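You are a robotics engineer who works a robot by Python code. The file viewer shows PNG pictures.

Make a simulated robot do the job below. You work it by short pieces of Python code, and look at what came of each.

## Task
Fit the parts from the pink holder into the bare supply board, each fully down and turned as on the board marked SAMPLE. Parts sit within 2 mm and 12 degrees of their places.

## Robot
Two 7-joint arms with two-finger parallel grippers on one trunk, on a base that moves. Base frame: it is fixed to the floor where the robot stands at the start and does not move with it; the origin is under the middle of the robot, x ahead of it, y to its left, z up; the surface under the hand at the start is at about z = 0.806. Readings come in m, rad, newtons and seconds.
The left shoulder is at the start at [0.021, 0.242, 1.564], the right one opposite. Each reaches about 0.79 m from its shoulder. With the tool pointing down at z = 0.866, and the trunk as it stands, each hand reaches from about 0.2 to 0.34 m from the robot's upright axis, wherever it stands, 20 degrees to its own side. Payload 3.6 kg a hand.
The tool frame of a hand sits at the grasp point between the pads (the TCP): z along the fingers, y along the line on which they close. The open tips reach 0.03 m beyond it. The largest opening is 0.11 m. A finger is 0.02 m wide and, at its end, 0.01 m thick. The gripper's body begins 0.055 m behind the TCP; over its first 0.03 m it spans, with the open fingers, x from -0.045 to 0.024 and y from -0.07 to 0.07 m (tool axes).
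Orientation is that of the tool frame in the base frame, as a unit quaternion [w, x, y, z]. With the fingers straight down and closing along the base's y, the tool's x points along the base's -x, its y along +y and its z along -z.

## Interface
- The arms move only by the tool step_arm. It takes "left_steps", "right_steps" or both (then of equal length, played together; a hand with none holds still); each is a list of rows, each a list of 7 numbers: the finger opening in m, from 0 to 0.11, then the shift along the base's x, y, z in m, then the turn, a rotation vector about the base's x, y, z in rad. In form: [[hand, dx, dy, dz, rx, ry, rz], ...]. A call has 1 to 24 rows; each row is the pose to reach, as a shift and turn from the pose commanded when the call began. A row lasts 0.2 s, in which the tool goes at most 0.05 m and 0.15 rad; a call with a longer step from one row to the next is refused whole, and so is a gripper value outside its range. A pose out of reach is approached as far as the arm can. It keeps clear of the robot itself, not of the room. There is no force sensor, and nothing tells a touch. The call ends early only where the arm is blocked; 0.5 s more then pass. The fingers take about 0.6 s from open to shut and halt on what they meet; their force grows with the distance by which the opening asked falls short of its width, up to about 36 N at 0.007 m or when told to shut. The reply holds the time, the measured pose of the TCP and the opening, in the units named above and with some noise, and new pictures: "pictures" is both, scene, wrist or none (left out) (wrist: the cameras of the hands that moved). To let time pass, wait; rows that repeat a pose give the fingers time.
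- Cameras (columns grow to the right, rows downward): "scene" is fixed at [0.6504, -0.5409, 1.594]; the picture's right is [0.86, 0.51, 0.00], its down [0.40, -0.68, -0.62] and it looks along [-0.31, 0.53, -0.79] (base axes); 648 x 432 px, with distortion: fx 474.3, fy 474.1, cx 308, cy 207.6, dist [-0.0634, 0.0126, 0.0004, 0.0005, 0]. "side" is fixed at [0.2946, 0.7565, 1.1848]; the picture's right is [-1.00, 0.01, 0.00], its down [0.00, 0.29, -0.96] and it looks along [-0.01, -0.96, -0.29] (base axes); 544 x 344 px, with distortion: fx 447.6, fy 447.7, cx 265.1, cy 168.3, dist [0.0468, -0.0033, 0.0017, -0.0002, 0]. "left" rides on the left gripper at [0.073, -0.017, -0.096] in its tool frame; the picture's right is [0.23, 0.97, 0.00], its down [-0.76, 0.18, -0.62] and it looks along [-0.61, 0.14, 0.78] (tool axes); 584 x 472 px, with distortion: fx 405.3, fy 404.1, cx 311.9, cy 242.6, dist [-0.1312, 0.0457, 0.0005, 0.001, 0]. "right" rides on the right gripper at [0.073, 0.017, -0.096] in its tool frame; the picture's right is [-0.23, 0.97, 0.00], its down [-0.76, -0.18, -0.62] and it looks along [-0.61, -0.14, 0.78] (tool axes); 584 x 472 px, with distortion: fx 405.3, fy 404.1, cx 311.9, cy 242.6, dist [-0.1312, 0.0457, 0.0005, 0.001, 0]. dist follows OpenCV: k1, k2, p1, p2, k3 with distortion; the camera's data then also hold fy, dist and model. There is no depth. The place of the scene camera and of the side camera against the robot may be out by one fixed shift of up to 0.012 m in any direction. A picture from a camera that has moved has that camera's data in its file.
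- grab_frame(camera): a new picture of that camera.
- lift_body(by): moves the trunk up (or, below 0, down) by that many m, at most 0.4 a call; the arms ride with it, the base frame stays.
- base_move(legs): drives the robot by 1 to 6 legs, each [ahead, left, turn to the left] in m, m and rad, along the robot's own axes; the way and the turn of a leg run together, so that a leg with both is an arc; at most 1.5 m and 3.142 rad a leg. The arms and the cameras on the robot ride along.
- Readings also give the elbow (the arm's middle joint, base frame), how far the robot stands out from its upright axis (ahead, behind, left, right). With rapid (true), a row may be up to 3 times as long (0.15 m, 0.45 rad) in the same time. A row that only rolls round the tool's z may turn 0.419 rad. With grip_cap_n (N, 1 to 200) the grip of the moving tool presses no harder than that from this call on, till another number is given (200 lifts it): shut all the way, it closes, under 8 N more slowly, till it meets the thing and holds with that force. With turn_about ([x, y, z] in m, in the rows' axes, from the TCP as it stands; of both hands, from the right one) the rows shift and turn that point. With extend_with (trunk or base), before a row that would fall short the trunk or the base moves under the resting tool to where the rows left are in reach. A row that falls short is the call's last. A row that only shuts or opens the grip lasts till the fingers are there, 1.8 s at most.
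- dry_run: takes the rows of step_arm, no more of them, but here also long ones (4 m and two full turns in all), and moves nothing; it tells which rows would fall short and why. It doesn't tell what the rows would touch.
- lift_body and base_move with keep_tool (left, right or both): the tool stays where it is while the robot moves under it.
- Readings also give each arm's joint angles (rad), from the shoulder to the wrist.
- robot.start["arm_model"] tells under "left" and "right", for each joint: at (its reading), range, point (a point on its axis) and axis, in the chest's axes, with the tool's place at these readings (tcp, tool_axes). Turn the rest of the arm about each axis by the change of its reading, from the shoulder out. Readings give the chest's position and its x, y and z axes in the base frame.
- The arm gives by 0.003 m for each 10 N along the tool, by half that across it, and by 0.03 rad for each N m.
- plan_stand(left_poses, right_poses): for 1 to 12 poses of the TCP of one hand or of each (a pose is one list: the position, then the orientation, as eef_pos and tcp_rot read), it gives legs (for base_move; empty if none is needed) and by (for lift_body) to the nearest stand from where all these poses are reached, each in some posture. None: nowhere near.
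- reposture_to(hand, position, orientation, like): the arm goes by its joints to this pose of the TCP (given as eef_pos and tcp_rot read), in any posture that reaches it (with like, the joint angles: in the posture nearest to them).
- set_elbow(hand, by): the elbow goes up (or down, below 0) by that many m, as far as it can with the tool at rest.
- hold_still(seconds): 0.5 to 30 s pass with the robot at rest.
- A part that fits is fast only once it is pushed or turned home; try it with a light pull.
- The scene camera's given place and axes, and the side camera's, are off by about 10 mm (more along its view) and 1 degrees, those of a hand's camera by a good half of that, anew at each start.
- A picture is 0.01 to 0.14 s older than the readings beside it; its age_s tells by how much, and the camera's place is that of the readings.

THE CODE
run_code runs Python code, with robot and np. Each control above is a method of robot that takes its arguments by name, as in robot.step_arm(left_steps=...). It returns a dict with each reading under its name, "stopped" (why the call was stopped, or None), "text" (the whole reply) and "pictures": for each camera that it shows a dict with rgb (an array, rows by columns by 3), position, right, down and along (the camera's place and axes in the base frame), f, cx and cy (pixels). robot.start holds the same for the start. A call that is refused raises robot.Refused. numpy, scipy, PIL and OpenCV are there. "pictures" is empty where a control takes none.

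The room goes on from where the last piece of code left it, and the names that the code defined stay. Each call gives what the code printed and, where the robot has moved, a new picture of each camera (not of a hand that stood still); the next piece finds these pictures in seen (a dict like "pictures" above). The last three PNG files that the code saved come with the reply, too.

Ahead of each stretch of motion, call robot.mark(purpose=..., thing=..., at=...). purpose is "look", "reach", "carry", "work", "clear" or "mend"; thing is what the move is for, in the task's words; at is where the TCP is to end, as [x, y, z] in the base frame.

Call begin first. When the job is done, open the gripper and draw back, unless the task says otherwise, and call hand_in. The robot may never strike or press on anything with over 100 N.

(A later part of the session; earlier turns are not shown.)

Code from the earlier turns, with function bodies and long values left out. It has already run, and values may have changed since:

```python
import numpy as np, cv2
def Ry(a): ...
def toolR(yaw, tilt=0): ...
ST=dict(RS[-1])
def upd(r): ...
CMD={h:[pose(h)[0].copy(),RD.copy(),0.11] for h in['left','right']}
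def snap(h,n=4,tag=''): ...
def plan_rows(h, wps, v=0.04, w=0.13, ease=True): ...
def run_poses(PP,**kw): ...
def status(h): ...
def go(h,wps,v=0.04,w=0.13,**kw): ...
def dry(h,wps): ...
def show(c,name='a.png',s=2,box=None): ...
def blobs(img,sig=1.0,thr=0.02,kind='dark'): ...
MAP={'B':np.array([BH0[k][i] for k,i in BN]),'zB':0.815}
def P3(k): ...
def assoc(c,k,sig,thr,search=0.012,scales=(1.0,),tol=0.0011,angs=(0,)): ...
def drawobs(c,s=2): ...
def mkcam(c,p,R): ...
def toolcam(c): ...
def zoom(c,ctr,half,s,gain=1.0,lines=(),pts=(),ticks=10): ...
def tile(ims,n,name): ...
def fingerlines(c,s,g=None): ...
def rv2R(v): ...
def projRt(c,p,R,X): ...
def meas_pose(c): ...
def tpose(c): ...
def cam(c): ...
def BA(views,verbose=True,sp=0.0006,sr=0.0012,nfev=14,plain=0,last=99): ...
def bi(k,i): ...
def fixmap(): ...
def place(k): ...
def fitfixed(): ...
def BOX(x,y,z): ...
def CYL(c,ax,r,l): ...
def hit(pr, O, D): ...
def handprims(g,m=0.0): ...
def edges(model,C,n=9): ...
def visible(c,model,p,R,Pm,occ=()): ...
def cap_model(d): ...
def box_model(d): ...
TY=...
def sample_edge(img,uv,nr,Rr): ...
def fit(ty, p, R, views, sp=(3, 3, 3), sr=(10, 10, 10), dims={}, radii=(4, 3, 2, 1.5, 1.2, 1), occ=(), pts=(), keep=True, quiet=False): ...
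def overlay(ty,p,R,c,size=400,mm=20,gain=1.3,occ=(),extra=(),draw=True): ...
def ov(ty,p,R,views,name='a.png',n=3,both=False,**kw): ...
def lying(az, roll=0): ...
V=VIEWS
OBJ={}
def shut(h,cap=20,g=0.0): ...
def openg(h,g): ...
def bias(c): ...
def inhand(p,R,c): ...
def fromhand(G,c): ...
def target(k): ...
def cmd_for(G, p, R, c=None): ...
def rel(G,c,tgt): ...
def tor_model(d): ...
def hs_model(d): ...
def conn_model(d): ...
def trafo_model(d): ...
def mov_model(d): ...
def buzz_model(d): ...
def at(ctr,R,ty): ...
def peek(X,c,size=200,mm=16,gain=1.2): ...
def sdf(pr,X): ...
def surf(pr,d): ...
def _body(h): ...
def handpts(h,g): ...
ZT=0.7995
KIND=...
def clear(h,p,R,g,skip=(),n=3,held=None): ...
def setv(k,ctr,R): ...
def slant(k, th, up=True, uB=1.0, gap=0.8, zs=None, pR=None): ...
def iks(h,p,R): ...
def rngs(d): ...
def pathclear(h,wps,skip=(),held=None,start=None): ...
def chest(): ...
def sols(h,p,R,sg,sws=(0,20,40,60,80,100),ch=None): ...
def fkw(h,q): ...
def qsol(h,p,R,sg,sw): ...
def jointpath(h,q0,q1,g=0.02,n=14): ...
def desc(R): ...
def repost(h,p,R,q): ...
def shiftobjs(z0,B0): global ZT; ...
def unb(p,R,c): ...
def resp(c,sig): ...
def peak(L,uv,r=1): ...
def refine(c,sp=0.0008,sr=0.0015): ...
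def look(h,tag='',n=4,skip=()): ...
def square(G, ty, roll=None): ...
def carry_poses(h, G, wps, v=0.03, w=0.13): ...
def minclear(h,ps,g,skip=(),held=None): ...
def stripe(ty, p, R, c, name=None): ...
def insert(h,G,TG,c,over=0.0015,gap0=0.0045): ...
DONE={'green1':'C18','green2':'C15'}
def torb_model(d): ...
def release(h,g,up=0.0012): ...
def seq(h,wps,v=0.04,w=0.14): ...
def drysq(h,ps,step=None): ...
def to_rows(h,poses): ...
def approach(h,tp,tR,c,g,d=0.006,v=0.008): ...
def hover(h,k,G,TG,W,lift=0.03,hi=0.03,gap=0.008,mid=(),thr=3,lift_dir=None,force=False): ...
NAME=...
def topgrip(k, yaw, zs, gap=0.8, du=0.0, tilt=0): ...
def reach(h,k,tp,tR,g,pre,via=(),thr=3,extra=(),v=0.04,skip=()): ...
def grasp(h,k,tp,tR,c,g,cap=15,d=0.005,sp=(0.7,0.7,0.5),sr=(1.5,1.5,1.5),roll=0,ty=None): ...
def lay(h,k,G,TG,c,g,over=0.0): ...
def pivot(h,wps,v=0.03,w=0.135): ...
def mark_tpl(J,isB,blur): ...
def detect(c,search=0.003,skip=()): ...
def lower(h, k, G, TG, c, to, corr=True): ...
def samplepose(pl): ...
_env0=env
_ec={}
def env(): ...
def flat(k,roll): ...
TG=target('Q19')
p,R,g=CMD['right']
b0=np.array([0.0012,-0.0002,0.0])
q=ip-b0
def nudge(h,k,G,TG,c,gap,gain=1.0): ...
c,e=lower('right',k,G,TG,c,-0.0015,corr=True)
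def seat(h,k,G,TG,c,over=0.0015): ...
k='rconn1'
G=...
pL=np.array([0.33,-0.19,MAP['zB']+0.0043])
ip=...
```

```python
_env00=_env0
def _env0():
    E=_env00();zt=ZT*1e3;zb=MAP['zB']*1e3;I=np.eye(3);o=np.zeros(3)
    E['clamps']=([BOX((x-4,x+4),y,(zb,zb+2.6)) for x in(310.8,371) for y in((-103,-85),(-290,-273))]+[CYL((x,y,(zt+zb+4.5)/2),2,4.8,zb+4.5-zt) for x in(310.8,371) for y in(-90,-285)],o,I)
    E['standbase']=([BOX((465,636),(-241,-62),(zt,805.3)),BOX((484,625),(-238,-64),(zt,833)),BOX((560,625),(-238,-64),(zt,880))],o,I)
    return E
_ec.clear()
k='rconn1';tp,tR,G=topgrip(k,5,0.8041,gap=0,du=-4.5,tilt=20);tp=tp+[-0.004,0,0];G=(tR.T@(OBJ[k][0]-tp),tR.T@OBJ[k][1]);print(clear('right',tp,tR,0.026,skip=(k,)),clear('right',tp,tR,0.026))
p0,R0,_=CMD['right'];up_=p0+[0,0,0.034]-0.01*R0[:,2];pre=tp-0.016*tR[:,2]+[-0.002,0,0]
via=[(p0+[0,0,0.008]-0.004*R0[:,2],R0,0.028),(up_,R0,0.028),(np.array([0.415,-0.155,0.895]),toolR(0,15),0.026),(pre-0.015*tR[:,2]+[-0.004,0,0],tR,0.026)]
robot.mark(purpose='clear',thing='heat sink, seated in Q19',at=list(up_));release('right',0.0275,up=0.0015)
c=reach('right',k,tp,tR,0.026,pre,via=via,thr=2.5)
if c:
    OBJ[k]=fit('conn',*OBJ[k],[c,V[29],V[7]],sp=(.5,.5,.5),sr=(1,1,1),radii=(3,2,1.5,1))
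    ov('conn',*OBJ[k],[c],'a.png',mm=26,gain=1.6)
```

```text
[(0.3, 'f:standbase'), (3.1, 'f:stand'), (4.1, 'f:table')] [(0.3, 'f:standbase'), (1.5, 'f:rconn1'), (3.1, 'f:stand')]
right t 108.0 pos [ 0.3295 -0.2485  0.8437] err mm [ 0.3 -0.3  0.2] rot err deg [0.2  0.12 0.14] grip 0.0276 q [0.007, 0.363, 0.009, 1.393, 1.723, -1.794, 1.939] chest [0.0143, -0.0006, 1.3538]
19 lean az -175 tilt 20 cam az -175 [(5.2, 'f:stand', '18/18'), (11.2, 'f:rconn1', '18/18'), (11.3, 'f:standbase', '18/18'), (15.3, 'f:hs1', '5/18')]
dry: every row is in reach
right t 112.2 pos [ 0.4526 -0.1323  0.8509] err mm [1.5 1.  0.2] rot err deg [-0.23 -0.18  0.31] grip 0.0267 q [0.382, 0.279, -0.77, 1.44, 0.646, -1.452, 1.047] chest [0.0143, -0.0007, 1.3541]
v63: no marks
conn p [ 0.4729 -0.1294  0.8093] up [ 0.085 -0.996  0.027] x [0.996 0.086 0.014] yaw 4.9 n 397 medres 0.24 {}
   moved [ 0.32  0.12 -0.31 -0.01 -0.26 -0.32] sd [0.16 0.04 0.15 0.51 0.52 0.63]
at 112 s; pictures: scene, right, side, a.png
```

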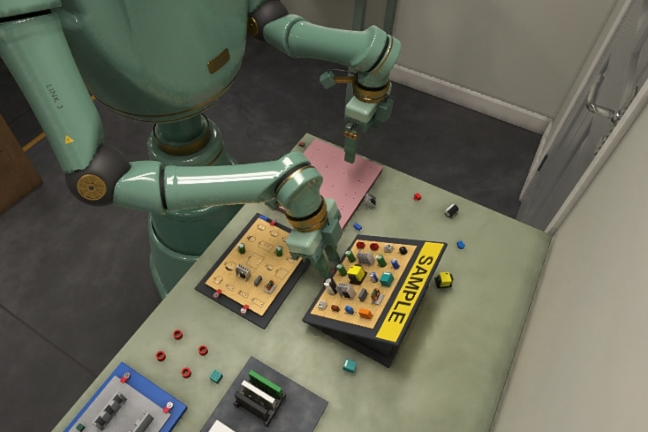

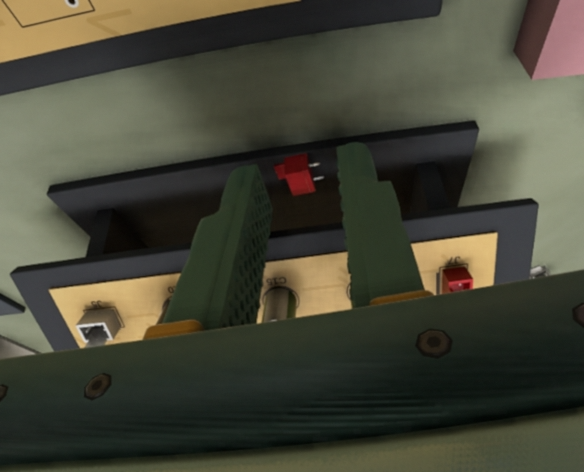

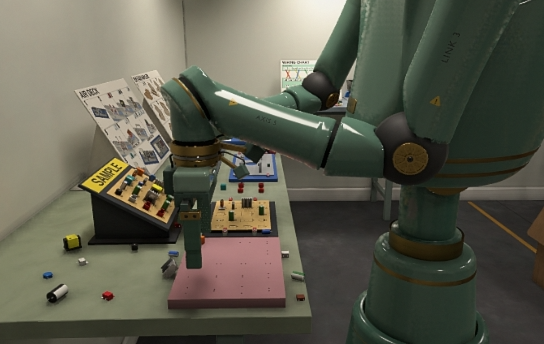

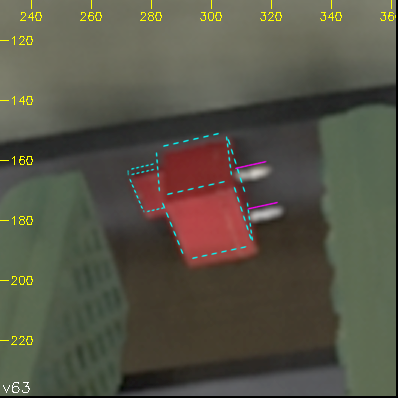

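```python
def byobj(c,k,pR=None,sp=0.8,radii=(4,3,2,1.5,1)):
    # corrects a view that shows no holes by a part whose place is known
    pR=pR or OBJ[k];c['dpose']=np.r_[(c['cmd'][0]-c['tcp'])*0.6,0,0,0];p,_=fit(KIND[k],*pR,[c],sp=(sp,sp,sp),sr=(.3,.3,.3),radii=radii,quiet=True);c['dpose'][:3]-=p-pR[0];print('byobj bias',np.round(bias(c)[0]*1e3,2))
OBJ[k]=fit('conn',*OBJ[k],[V[29],V[28],V[7],V[32],V[19]],sp=(.5,.5,.5),sr=(1,1,1),radii=(3,2,1.5,1))
byobj(c,k);im0=overlay('conn',*OBJ[k],c,400,20,gain=1.6)
tp,tR,G=topgrip(k,5,0.8044,gap=0,du=-4.5,tilt=20);tp=tp+[-0.0042,0,0];print(clear('right',tp,tR,0.026))
approach('right',tp,tR,c,0.025,d=0.006,v=0.007);c1=look('right','rc1 at');byobj(c1,k);print(tR.T@(tpose(c1)[0]-tp)*1e3)
tile([im0,overlay('conn',*OBJ[k],c1,400,20,gain=1.6)],2,'a.png')
```

```text
conn p [ 0.4726 -0.1295  0.8094] up [ 0.09  -0.996  0.022] x [0.996 0.091 0.011] yaw 5.2 n 717 medres 0.25 {}
   moved [-0.18 -0.1   0.07  0.32  0.3  -0.17] sd [0.11 0.05 0.11 0.48 0.47 0.46]
byobj bias [ 0.35  0.64 -0.28]
[(0.6, 'f:standbase'), (1.9, 'f:rconn1'), (3.2, 'f:stand')]
right t 113.1 pos [ 0.4583 -0.1329  0.8347] err mm [ 0.2  0.6 -1.6] rot err deg [-0.01 -0.11  0.  ] grip 0.0245 q [0.4, 0.26, -0.777, 1.356, 0.628, -1.382, 1.019] chest [0.014, -0.0005, 1.3541]
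v64: no marks
byobj bias [-0.15  0.85 -0.85]
[0.6419 0.2506 0.3729]
at 113 s; pictures: scene, right, side, a.png
```

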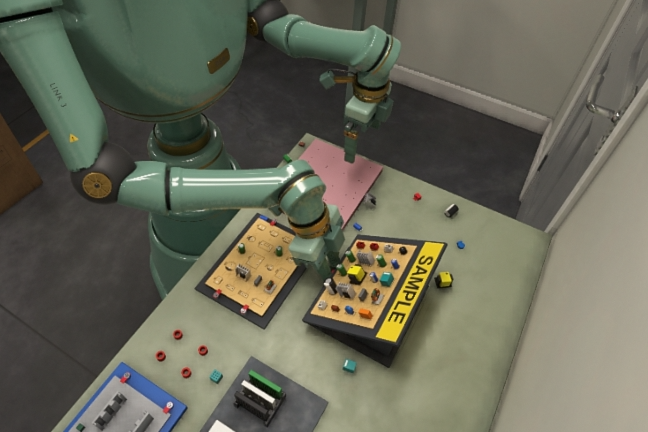

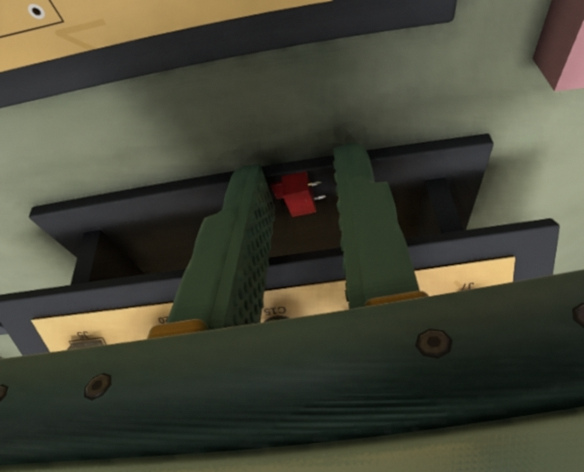

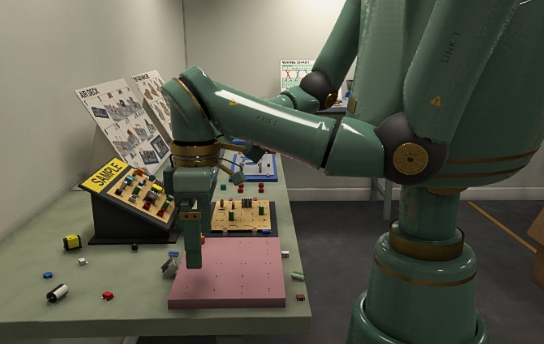

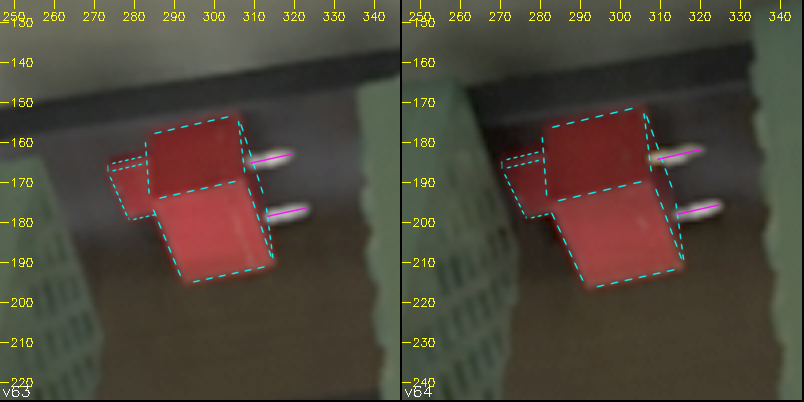

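```python
shut('right',7);cg=look('right','rc1 grip');cg['dpose']=np.r_[tpose(c1)[0]-cg['tcp'],0,0,0]
pg=fit('conn',OBJ[k][0]+[0,0.002,0],OBJ[k][1],[cg],sp=(1,2,0.5),sr=(3,2,3),radii=(5,4,3,2,1.5,1));G=inhand(*pg,cg);print(G[0]*1e3)
ov('conn',*pg,[cg],'a.png',mm=20,gain=1.6,both=True)
```

```text
right t 114.8 pos [ 0.4581 -0.1326  0.8345] err mm [-0.   0.9 -1.8] rot err deg [-0.24 -0.12 -0.04] grip 0.0132 q [0.4, 0.258, -0.778, 1.356, 0.625, -1.386, 1.023] chest [0.0141, -0.0005, 1.3541]
v65: no marks
conn p [ 0.4731 -0.1288  0.8095] up [ 0.066 -0.997  0.033] x [0.998 0.067 0.017] yaw 3.8 n 47 medres 0.16 {}
   moved [ 0.3  -1.35  0.16 -0.66 -1.4   0.3 ] sd [0.55 0.15 0.42 1.81 1.38 1.44]
[-5.6429  2.5636 29.6618]
at 115 s; pictures: scene, right, side, a.png
```

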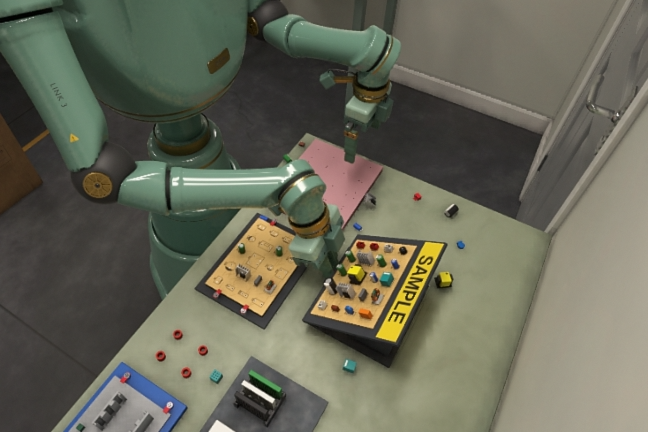

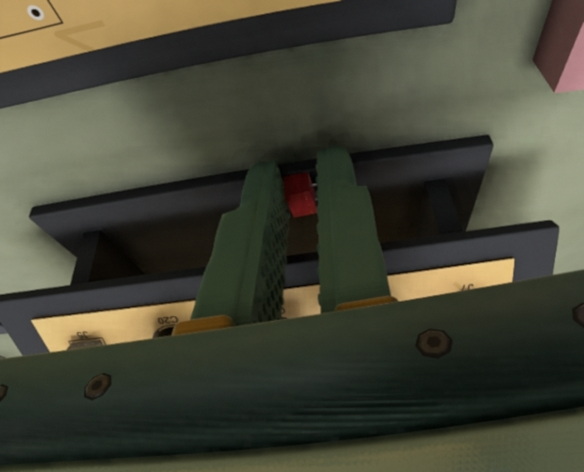

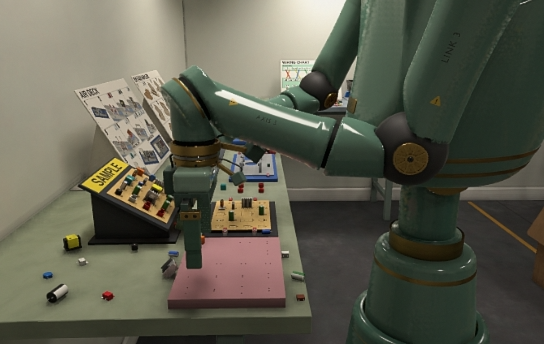

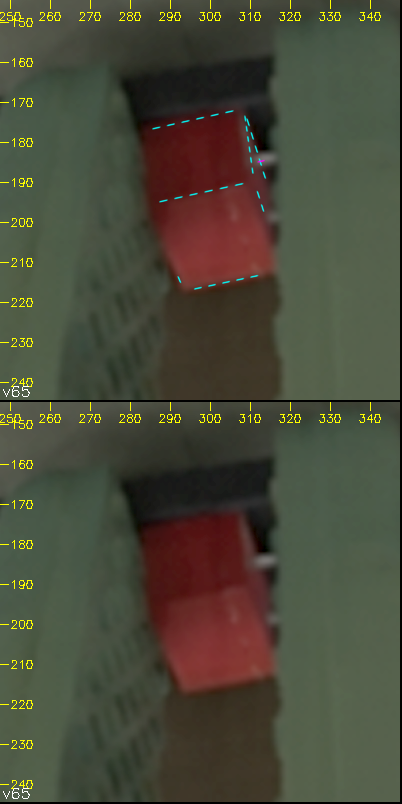

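```python
R_=lying(-90,-90);pL=np.array([0.3305,-0.1575,MAP['zB']+0.0043+0.0003]);RL=Ry(np.radians(5))@R_
lp,lR=cmd_for(G,pL+[0,0,0.0009],RL);print(desc(lR),clear('right',lp,lR,0.024,skip=(k,),n=4),clear('right',lp,lR,0.0132,held=(k,G),n=4))
a,b_,G2=slant(k,45,False,uB=-1.2,gap=0.9,zs=MAP['zB'],pR=(pL,R_));print(clear('right',a,b_,0.02,skip=(k,),n=4))
p0,R0,_=CMD['right']
c=hover('right',k,G,(pL+[0,0,0.0009],RL),0.0132,lift_dir=np.array([-0.007,0,0.006]),mid=[(p0+[-0.025,-0.002,0.04],R0,None)],hi=0.028,gap=0.005,thr=2)
if c: rel(G,c,(pL,RL));ov('conn',*fromhand(G,c),[c],'a.png',mm=20,gain=1.3)
```

```text
lean az -171 tilt 14 cam az -180 [(0.5, 'f:board'), (8.6, 'f:green2'), (8.7, 'f:carrier'), (13.2, 'f:table')] [(0.6, 'part:board'), (0.7, 'f:board'), (8.8, 'f:carrier'), (8.8, 'part:carrier')]
[(0.9, 'f:board'), (5.4, 'f:green1'), (6.0, 'f:green2'), (9.0, 'f:carrier')]
8 lean az -171 tilt 14 cam az -180 [(5.6, 'part:board', '8/8'), (5.7, 'f:board', '8/8'), (6.7, 'part:standbase', '1/8'), (8.7, 'f:stand', '1/8')]
dry: every row is in reach
right t 116.9 pos [ 0.3181 -0.1605  0.8495] err mm [ 0.2  0.7 -1. ] rot err deg [0.   0.07 0.15] grip 0.0132 q [0.042, 0.45, -0.714, 1.871, 0.684, -1.635, 1.26] chest [0.0141, 0.0005, 1.3538]
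v66 right 18 marks med 0.10 dp [-0.23 -0.54  1.42] sd [0.04 0.04 0.05] true-cmd [-0.02  0.11  0.46] [-0.03  0.08  0.07]
  part-target mm [-0.07  0.11  6.34] deg [-0.   0.1  0.1]
at 117 s; pictures: scene, right, side, a.png
```

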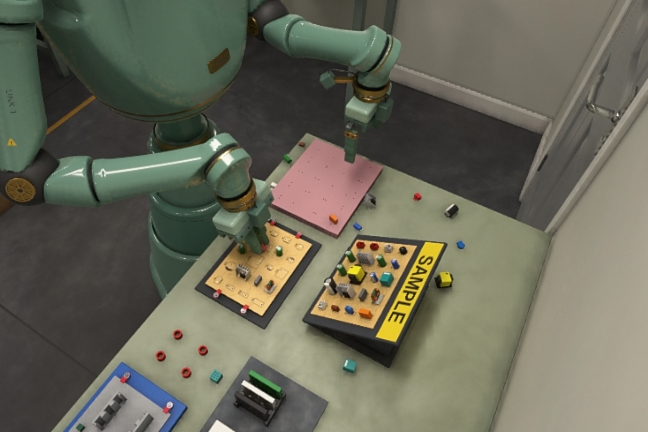

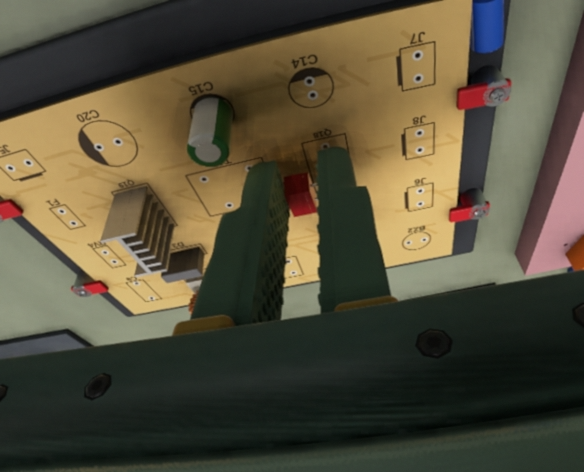

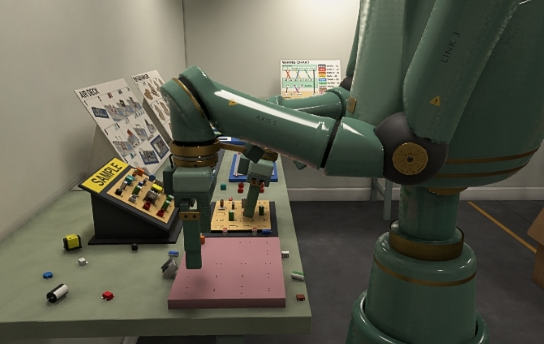

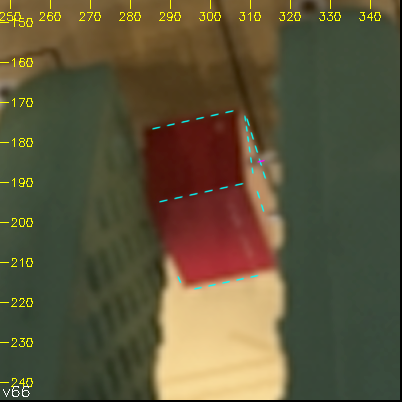

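```python
c1=lay('right',k,G,(pL+[0,0,0.001],RL),c,0.021)
OBJ[k]=(np.r_[OBJ[k][0][:2],pL[2]],R_);ca=look('right','rc1 rel');OBJ[k]=fit('conn',*OBJ[k],[ca],sp=(1.5,1.5,.3),sr=(2,5,2))
tp,tR,G=slant(k,45,False,uB=-1.2,gap=0.9,zs=MAP['zB']);p0,R0,_=CMD['right'];pre=tp-0.008*tR[:,2]+[0,0,0.006]
ps=pivot('right',[(p0+[0,0,0.024],R0,0.021),(pre+[0,0,0.012],tR,0.019),(pre,tR,0.019)]);mc=minclear('right',ps,None);print(mc)
ip,iR=cmd_for(G,*target('J8'));sv=CMD['right'];CMD['right']=[pre,tR,0.019];more=carry_poses('right',G,[(tp+[0,0,0.03],tR,None),(ip+[0,0,0.03],iR,None),(ip,iR,None)]);CMD['right']=sv
if drysq('right',ps+more) and mc[0][0]>1.5:
    robot.mark(purpose='reach',thing='red connector, gripped anew at a slant',at=list(tp));run_poses({'right':ps});c=look('right','rc1 pre2')
    OBJ[k]=fit('conn',*OBJ[k],[c,ca],sp=(1,1,.3),sr=(2,4,2))
    tile([overlay('conn',*OBJ[k],x,400,16,gain=1.4) for x in(ca,c)],2,'a.png')
```

```text
right t 117.7 pos [ 0.3174 -0.162   0.8441] err mm [-0.5 -0.7 -1. ] rot err deg [-0.03  0.15  0.23] grip 0.0132 q [0.044, 0.449, -0.719, 1.852, 0.672, -1.611, 1.25] chest [0.0139, 0.0005, 1.3539]
v67 right 17 marks med 0.13 dp [0.57 0.74 1.46] sd [0.04 0.04 0.05] true-cmd [0.05 0.01 0.47] [-0.06  0.16  0.17]
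  part-target mm [ 0.03 -0.1  -0.02] deg [-0.   0.1  0.1]
right t 118.7 pos [ 0.3174 -0.1622  0.8442] err mm [-0.5 -0.9 -0.9] rot err deg [-0.03  0.28  0.23] grip 0.0222 q [0.045, 0.447, -0.717, 1.852, 0.674, -1.614, 1.25] chest [0.0138, 0.0003, 1.3538]
v68 right 18 marks med 0.11 dp [0.58 0.79 1.52] sd [0.04 0.04 0.05] true-cmd [ 0.06 -0.14  0.63] [-0.07  0.26  0.17]
conn p [ 0.3323 -0.1578  0.8172] up [-0.019 -1.    -0.006] x [ 1.    -0.019 -0.003] yaw -1.1 n 128 medres 0.18 {}
   moved [ 1.63 -0.17 -0.05  0.35 -1.09 -0.19] sd [0.27 0.08 0.28 0.73 0.75 0.75]
[(9.6, 'f:rconn1', '14/14'), (10.2, 'f:green2', '14/14'), (11.2, 'f:green1', '14/14'), (12.5, 'f:board', '14/14')]
dry: every row is in reach
right t 122.0 pos [ 0.3312 -0.191   0.853 ] err mm [-0.5 -0.3 -0.4] rot err deg [-0.02 -0.03  0.12] grip 0.0189 q [0.333, 0.82, -0.977, 1.511, 1.958, -0.925, -1.258] chest [0.0139, 0.0004, 1.3538]
v69 right 11 marks med 0.28 dp [ 0.49 -0.38  0.4 ] sd [0.05 0.11 0.07] true-cmd [ 0.03 -0.69  0.04] [ 0.   -0.03  0.05]
conn p [ 0.3325 -0.1577  0.8171] up [-0.044 -0.999  0.011] x [ 0.999 -0.043  0.012] yaw -2.5 n 289 medres 0.25 {}
   moved [ 0.01  0.11 -0.03 -0.98 -1.4   0.9 ] sd [0.05 0.06 0.06 0.58 0.51 0.64]
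at 122 s; pictures: scene, right, side, a.png
```

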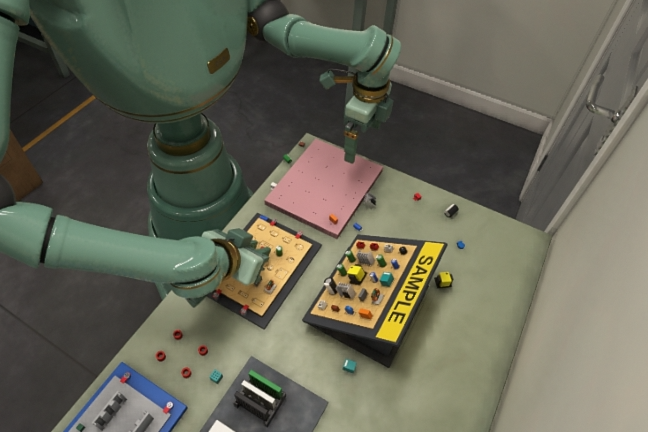

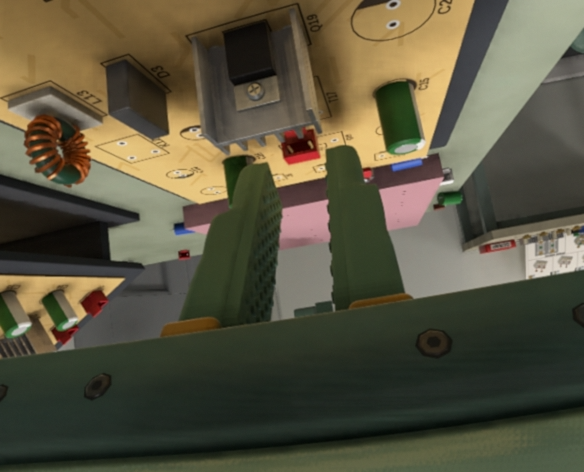

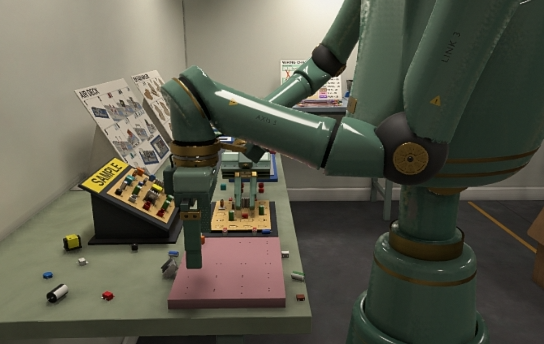

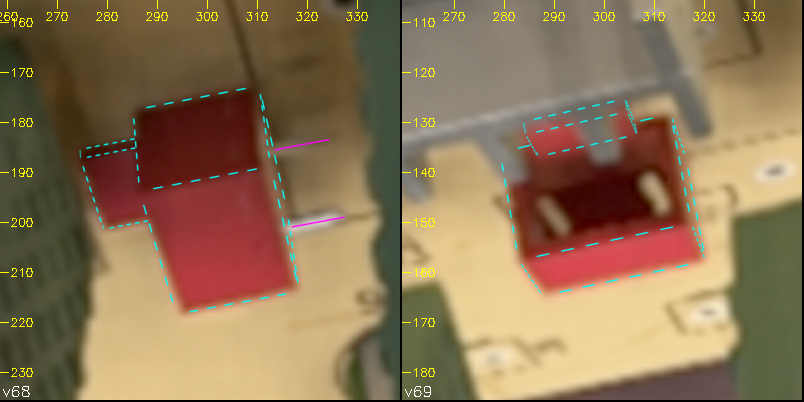

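```python
OBJ[k]=(OBJ[k][0],lying(-92,-90));tp,tR,G=slant(k,45,False,uB=-1.0,gap=0.9,zs=MAP['zB']);print(clear('right',tp,tR,0.019,skip=(k,),n=5))
approach('right',tp,tR,c,0.019,d=0.004,v=0.005);shut('right',8);cg=look('right','rc1 grip2');G0=square(inhand(*OBJ[k],cg),'conn',0);print(G0[0]*1e3,G[0]*1e3)
ims=[overlay('conn',*fromhand(G0,cg),cg,400,14,gain=1.4)];TG=target('J8');G=G0
if 0.012<ST['right_grip_width']<0.014:
    c=hover('right',k,G,TG,0.013,lift=0.024,hi=0.022,gap=0.0065,thr=2)
    if c:
        ph=fit('conn',*fromhand(G,c),[c],sp=(0.5,0.5,0.4),sr=(3,1,1),radii=(3,2,1.5,1));print(inhand(*ph,c)[0]*1e3,G[0]*1e3);rel(G,c,TG);ims+=[overlay('conn',*fromhand(G,c),c,400,14),overlay('conn',*ph,c,400,14)]
tile(ims,3,'a.png')
```

```text
[(0.9, 'f:board'), (4.7, 'f:green1'), (7.0, 'f:green2'), (9.0, 'f:carrier'), (13.5, 'f:table')]
right t 123.0 pos [ 0.3304 -0.1851  0.8431] err mm [-1.1 -0.9  1.3] rot err deg [ 0.01  0.04 -0.02] grip 0.0189 q [0.328, 0.792, -0.984, 1.484, 1.927, -0.899, -1.251] chest [0.0139, 0.0004, 1.3538]
right t 123.9 pos [ 0.3307 -0.1846  0.8426] err mm [-0.8 -0.4  0.8] rot err deg [ 0.01  0.26 -0.11] grip 0.0126 q [0.328, 0.789, -0.984, 1.48, 1.929, -0.901, -1.251] chest [0.0139, 0.0003, 1.3538]
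v70 right 4 marks med 0.07 dp [ 1.05 -0.56 -0.68] sd [0.04 0.13 0.08] true-cmd [ 0.26 -0.92  0.13] [-0.    0.27 -0.12]
[-1.8999  0.     37.0082] [-1.7998 -0.     36.786 ]
14 lean az 90 tilt 45 cam az -90 [(3.9, 'f:clamps', '14/14'), (5.7, 'f:board', '14/14'), (6.5, 'part:board', '14/14'), (10.9, 'part:clamps', '14/14')]
dry: right hand would fall short: row 14, 15 (row 14: the arm would meet the other arm; short by 0.008 m and 0.0 rad; the last pose is in reach with the trunk moved by -0.05 m; with extend_with the robot looks for a place from which the rows are in reach)
at 124 s; pictures: scene, right, side, a.png
```

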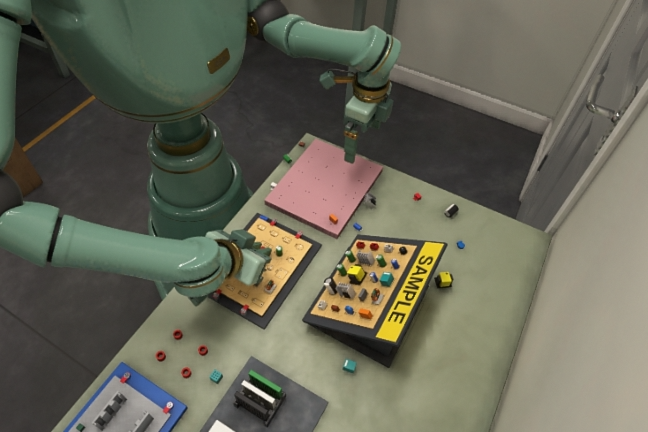

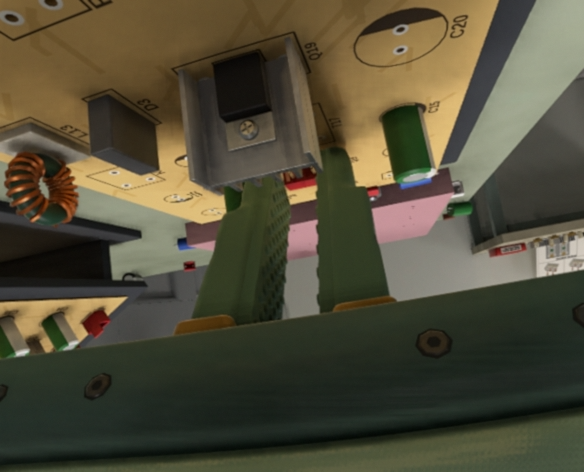

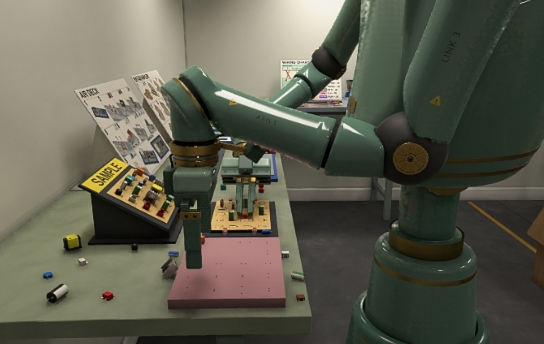

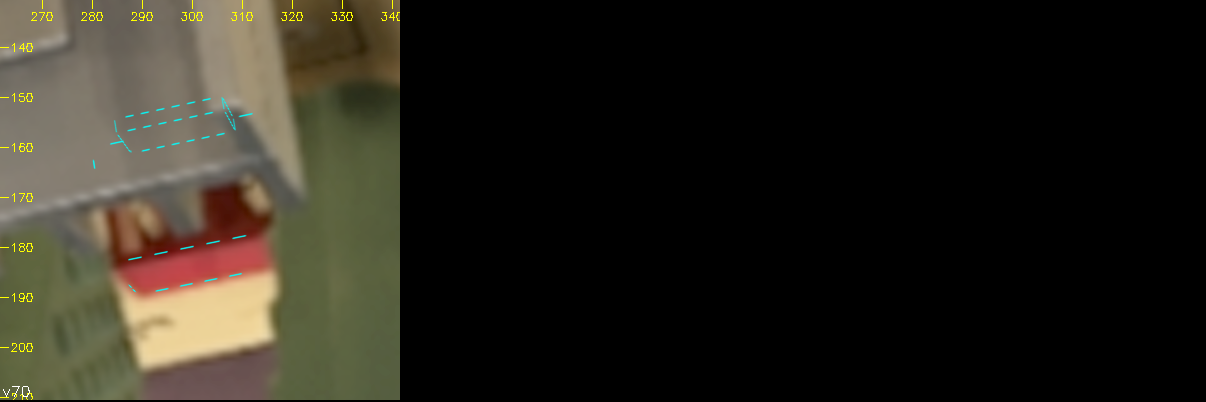

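```python
def dry2(PP):
    n=max(len(v) for v in PP.values());idx=np.unique(np.round(np.linspace(0,n-1,min(24,n))).astype(int))
    r=robot.dry_run(**{h+'_steps':to_rows(h,[v[min(i,len(v)-1)] for i in idx]) for h,v in PP.items()});print('dry:',r['text']);return r['text'].startswith('every')
ip,iR=cmd_for(G,*TG);p0,R0,_=CMD['right']
ps=carry_poses('right',G,[(p0+[0,0,0.024],R0,None),(ip+[0,0,0.022],iR,None),(ip+[0,0,0.0065],iR,None)],v=0.035,w=0.135)
pl=seq('left',[([0.30,0.24,0.925],toolR(-90),0.03)]);print(len(ps),len(pl))
if dry2({'right':ps+[(ip,iR,0.0)],'left':pl}):
    robot.mark(purpose='carry',thing='red connector to J8',at=list(ip));run_poses({'right':ps,'left':pl})
    c=look('right','rc1 hover',skip=(k,));cl=look('left','near edge')
    ph=fit('conn',*fromhand(G,c),[c],sp=(0.5,0.5,0.4),sr=(3,1,1),radii=(3,2,1.5,1));print(inhand(*ph,c)[0]*1e3,G[0]*1e3);rel(G,c,TG)
    tile([overlay('conn',*fromhand(G,c),c,400,14),overlay('conn',*ph,c,400,14)],2,'a.png')
```

```text
14 13
dry: every row is in reach
right t 127.5 pos [ 0.3254 -0.0916  0.8473] err mm [-1.3 -0.4  0.7] rot err deg [-0.14 -0.16  0.24] grip 0.0126 q [0.747, -0.054, -1.655, 1.026, 1.539, -2.47, 0.686] chest [0.0139, 0.0006, 1.3538]
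left t 127.5 pos [0.3004 0.2391 0.9247] err mm [ 0.4 -0.9 -0.3] rot err deg [-0.16 -0.16 -0.24] grip 0.03 q [-0.005, 0.48, -0.363, 2.072, 1.276, -2.288, -0.201] chest [0.0139, 0.0006, 1.3538]
v71 right 14 marks med 0.10 dp [ 0.51  1.14 -0.81] sd [0.08 0.06 0.13] true-cmd [-0.75  0.7  -0.16] [-0.15 -0.19  0.24]
v72: no marks
conn p [ 0.3262 -0.1151  0.8191] up [-0.006 -0.     1.   ] x [1.    0.012 0.006] yaw 0.7 n 104 medres 0.28 {}
   moved [ 0.06  0.28  0.09  0.17 -0.18  0.46] sd [0.11 0.16 0.37 1.22 0.87 0.84]
[-2.048  -0.0872 36.7321] [-1.8999  0.     37.0082]
  part-target mm [-0.56  0.63  6.41] deg [-0.1 -0.2  0.2]
at 128 s; pictures: scene, right, left, side, a.png
```

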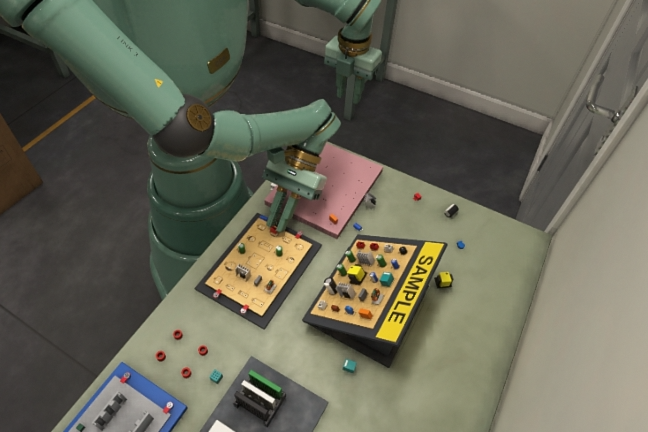

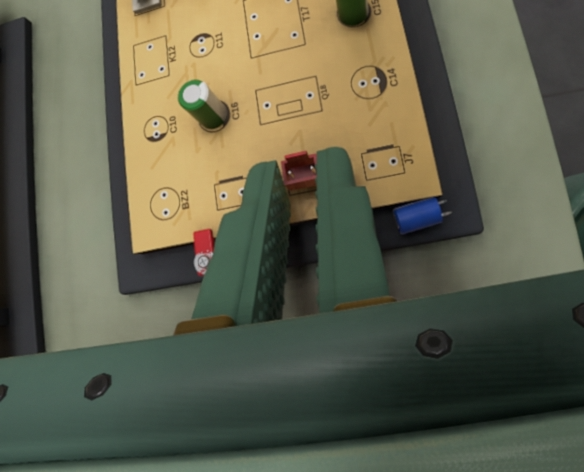

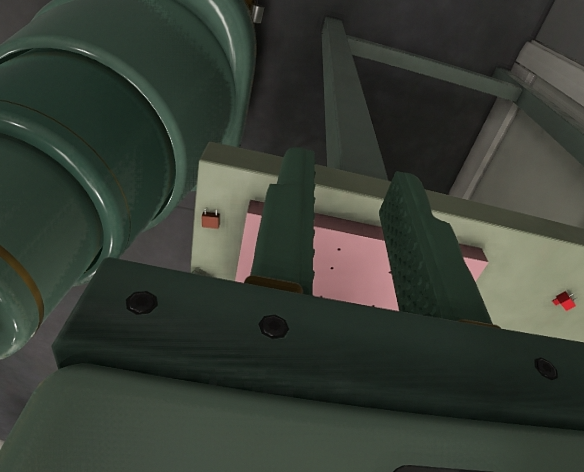

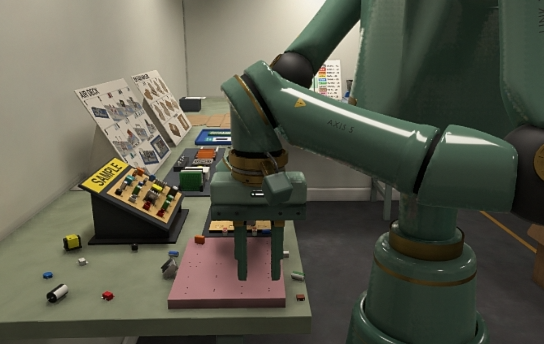

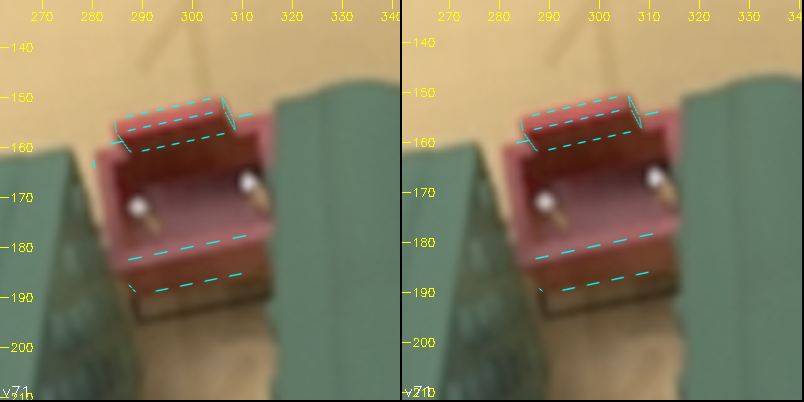

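```python
G=square(inhand(*ph,c),'conn',0)
c,ok=seat('right',k,G,TG,c,over=None)
OBJ['blue2']=fit('blue',*at([0.2869,-0.0935,0.8095],lying(0,90),'blue'),[V[71],V[5],V[20],V[21],V[66],V[32]],sr=(3,3,30),dims=dict(D=1,H=1.5),radii=(5,4,3,2,1.5,1))
tile([overlay('blue',*OBJ['blue2'],x,400,16,gain=1.3) for x in(V[71],V[21],V[66])],3,'a.png')
```

```text
right t 128.4 pos [ 0.3281 -0.0925  0.8466] err mm [ 0.9 -0.5  0.9] rot err deg [-0.24 -0.06  0.29] grip 0.0126 q [0.749, -0.054, -1.653, 1.019, 1.531, -2.459, 0.675] chest [0.0139, 0.0006, 1.3538]
v73 right 12 marks med 0.09 dp [-0.69  1.01 -0.83] sd [0.08 0.06 0.13] true-cmd [0.25 0.51 0.02] [-0.21 -0.1   0.18]
  part-target mm [ 0.88 -0.13  5.8 ] deg [-0.  -0.1  0.2]
right t 128.9 pos [ 0.3265 -0.0916  0.8448] err mm [ 0.1  0.3 -0.7] rot err deg [ 0.01 -0.16  0.24] grip 0.0126 q [0.747, -0.054, -1.655, 1.019, 1.529, -2.457, 0.675] chest [0.0139, 0.0007, 1.3538]
v74 right 17 marks med 0.11 dp [-0.07  0.26  0.38] sd [0.07 0.06 0.12] true-cmd [ 0.06  0.54 -0.36] [-0.07 -0.17  0.23]
  part-target mm [-0.05  0.09  5.15] deg [ 0.1 -0.2  0.2]
right t 129.9 pos [ 0.3263 -0.0916  0.8406] err mm [-0.1  0.3 -2. ] rot err deg [ 0.01 -0.16  0.24] grip 0.0126 q [0.744, -0.061, -1.656, 1.0, 1.508, -2.435, 0.653] chest [0.0139, 0.0007, 1.3538]
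v75 right 18 marks med 0.12 dp [0.25 0.26 1.26] sd [0.07 0.05 0.12] true-cmd [ 0.18  0.53 -0.73] [-0.08 -0.17  0.24]
  part-target mm [0.08 0.07 1.84] deg [ 0.1 -0.2  0.2]
blue p [ 0.2799 -0.0952  0.8098] up [0.993 0.114 0.011] x [ 0.093 -0.86   0.501] yaw -83.8 n 482 medres 0.20 {'D': 9.89, 'H': 15.41}
   moved [  0.95  -0.74   0.36   2.31  -6.24 -30.03] sd [0.09 0.04 0.06 0.42 0.36 4.3  0.07 0.1 ]
at 130 s; pictures: scene, right, side, a.png
```

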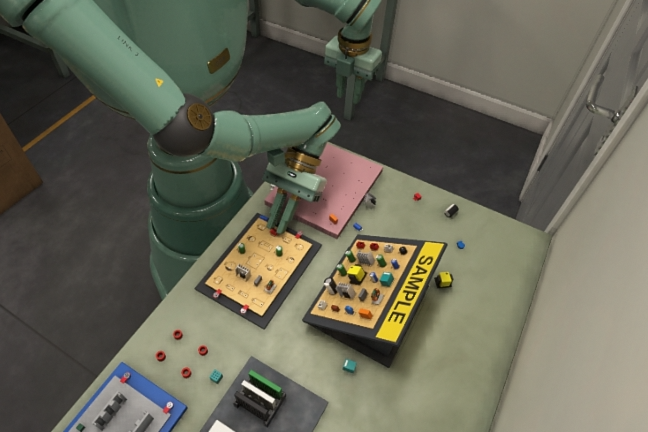

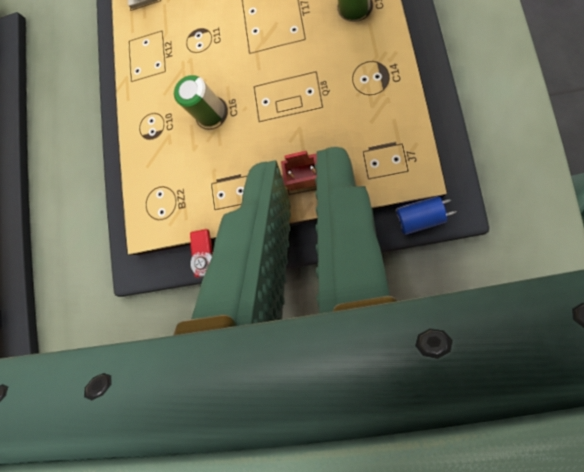

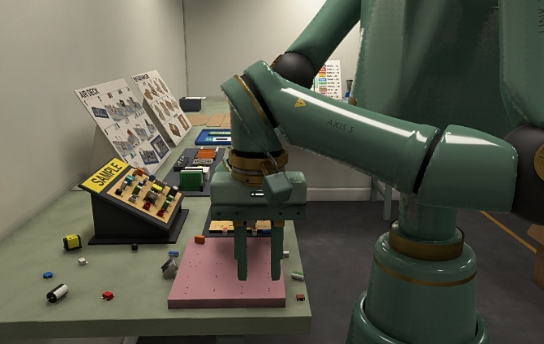

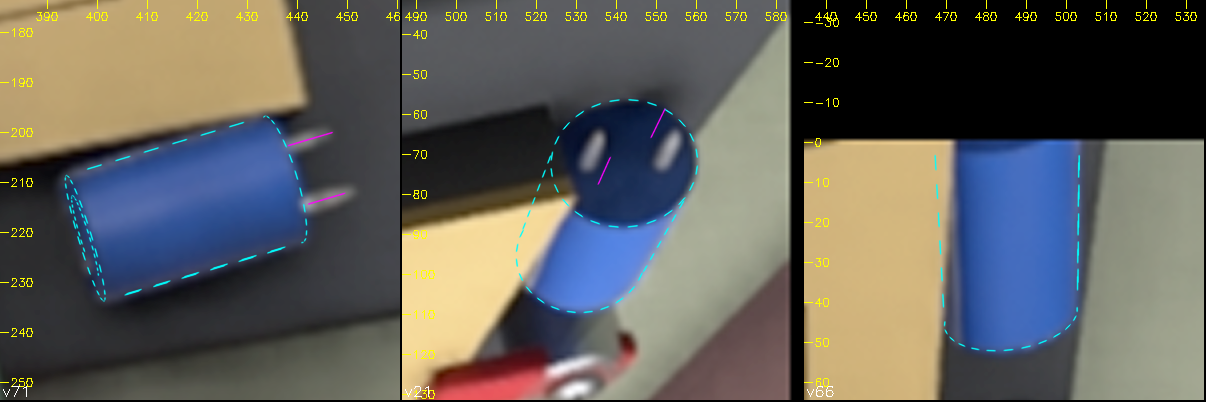

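```python
OBJ['rconn1']=TG;DONE['rconn1']='J8';k='blue2'
TY['blue']['d'].update(D=9.7,H=15.4)
OBJ[k]=fit('blue',OBJ[k][0],lying(6.5,-76),[V[71],V[74],V[5],V[66]],sr=(2,1,3),dims=dict(D=.3,H=.3),radii=(3,2,1.5,1),occ=[env()['board']])
p,R=OBJ[k];u=R[:,2]*[1,1,0];u/=np.linalg.norm(u);w_=np.cross([0,0,1],u);yaw=np.degrees(np.arctan2(u[1],u[0]))+90;tR=toolR(yaw);g=0.027
ztop=p[2]+TY['blue']['d']['D']/2e3
dp=p+u*(0.0105-g/2-0.004)+w_*0.004;dp[2]=ztop+0.03;print(dp,clear('right',dp,tR,g,n=5))
p0,R0,_=CMD['right'];up_=p0+[0,0,0.02]-0.004*R0[:,2]
robot.mark(purpose='clear',thing='red connector, seated in J8',at=list(up_));release('right',0.018,up=0.0)
c=reach('right',k,dp,tR,g,dp+[0,0,0.006],via=[(up_,R0,0.02),(dp+[0.005,-0.004,0.022],toolR(yaw,-8),g)],thr=2)
if c:
    OBJ[k]=fit('blue',*OBJ[k],[c,V[71],V[66]],sp=(.5,.5,.5),sr=(1,1,1),radii=(2,1.5,1),occ=[env()['board']])
    tile([overlay('blue',*OBJ[k],c,400,22),overlay('conn',*OBJ['rconn1'],c,400,16)],2,'a.png')
```

```text
blue p [ 0.2799 -0.0952  0.8096] up [0.994 0.11  0.027] x [-0.114  0.953  0.283] yaw 96.8 n 295 medres 0.25 {'D': 10.31, 'H': 15.42}
   moved [-0.02 -0.11  0.   -1.54  0.25  2.42] sd [0.07 0.05 0.14 0.64 0.51 2.21 0.11 0.08]
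[ 0.2725 -0.092   0.8447] [(-0.4, 'f:blue2'), (2.1, 'f:board'), (9.9, 'f:clamps'), (10.2, 'f:carrier'), (14.7, 'f:table')]
right t 130.8 pos [ 0.3266 -0.0915  0.8408] err mm [ 0.2  0.4 -1.8] rot err deg [-0.14 -0.1   0.39] grip 0.0175 q [0.744, -0.063, -1.656, 0.997, 1.508, -2.435, 0.651] chest [0.0139, 0.0006, 1.3539]
7 lean az -180 tilt 0 cam az -84 [(5.6, 'f:blue2', '6/6'), (8.1, 'f:board', '6/6'), (10.6, 'f:clamps', '6/6'), (16.2, 'f:carrier', '6/6')]
dry: every row is in reach
right t 133.1 pos [ 0.271  -0.0918  0.8488] err mm [-1.5  0.2 -1.9] rot err deg [ 0.01 -0.16 -0.01] grip 0.0291 q [0.62, 0.489, -1.487, 1.799, 1.133, -1.677, 0.187] chest [0.0145, -0.0005, 1.3539]
v76 right 11 marks med 0.12 dp [ 0.37 -0.74  0.95] sd [0.06 0.05 0.15] true-cmd [-1.12 -0.49 -0.97] [ 0.04 -0.21 -0.06]
blue p [ 0.2799 -0.0952  0.8095] up [0.994 0.107 0.028] x [-0.11   0.952  0.285] yaw 96.6 n 170 medres 0.25 {}
   moved [-0.    0.02 -0.02 -0.12 -0.17  0.17] sd [0.05 0.06 0.12 0.66 0.58 0.94]
at 133 s; pictures: scene, right, side, a.png
```

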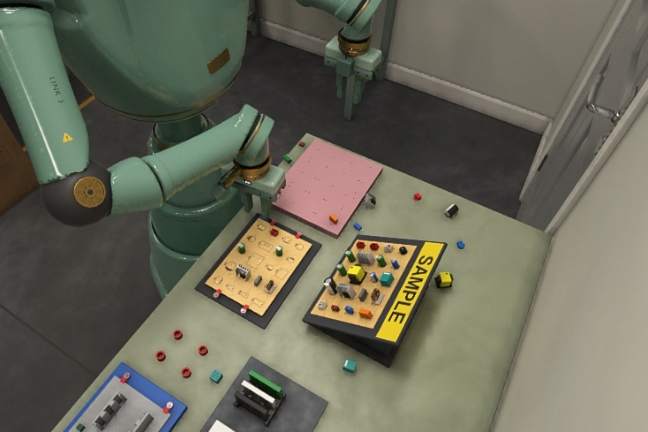

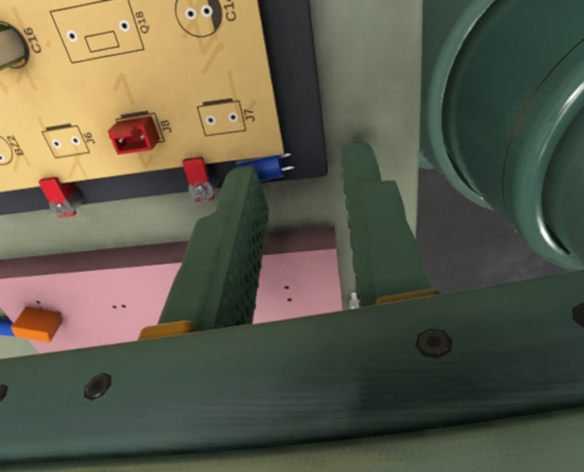

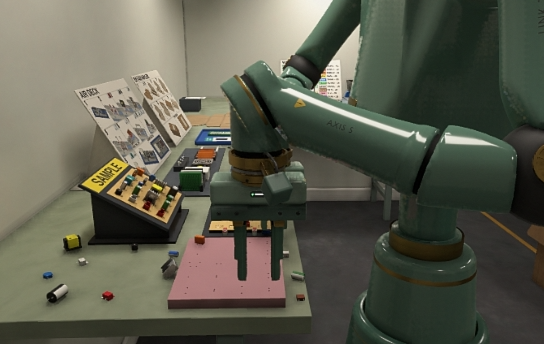

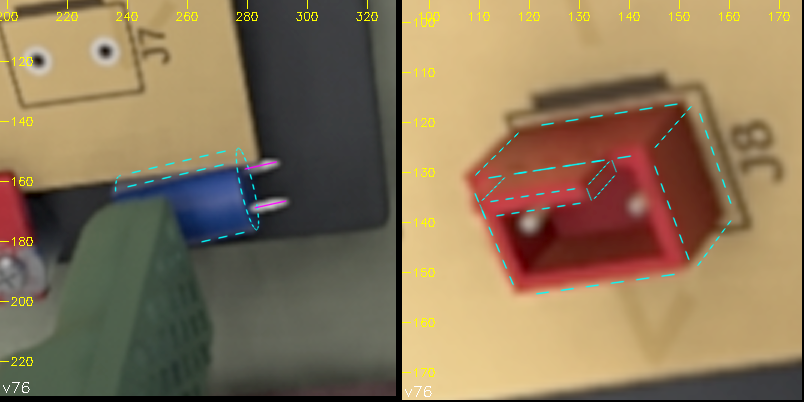

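```python
b,_=bias(c);q=dp-b;q[2]-=0.0004;R0=CMD['right'][1];g=CMD['right'][2]
robot.mark(purpose='work',thing='blue capacitor: slide it clear of the clamp',at=list(q-0.008*u))
run_poses({'right':[(q+[0,0,0.002],R0,g),(q,R0,g),(q,R0,g),(q-0.002*u,R0,g),(q-0.0045*u,R0,g),(q-0.007*u,R0,g),(q-0.009*u,R0,g),(q-0.009*u+[0,0,0.002],R0,g),(q-0.006*u+[0,0,0.005],R0,g),(q+0.001*u+[0,0,0.005],R0,g)]})
c=look('right','blue2 slid')
tile([overlay('blue',*OBJ[k],c,500,26)],1,'a.png')
```

```text
right t 135.5 pos [ 0.2748 -0.0913  0.849 ] err mm [ 0.2  0.1 -1.3] rot err deg [-0.08 -0.09 -0.01] grip 0.0269 q [0.625, 0.483, -1.484, 1.791, 1.141, -1.679, 0.18] chest [0.0147, -0.0003, 1.3539]
v77 right 10 marks med 0.14 dp [-0.54 -0.14  1.27] sd [0.06 0.06 0.15] true-cmd [-0.34  0.   -0.02] [ 0.02 -0.13 -0.05]
at 135 s; pictures: scene, side, a.png
```

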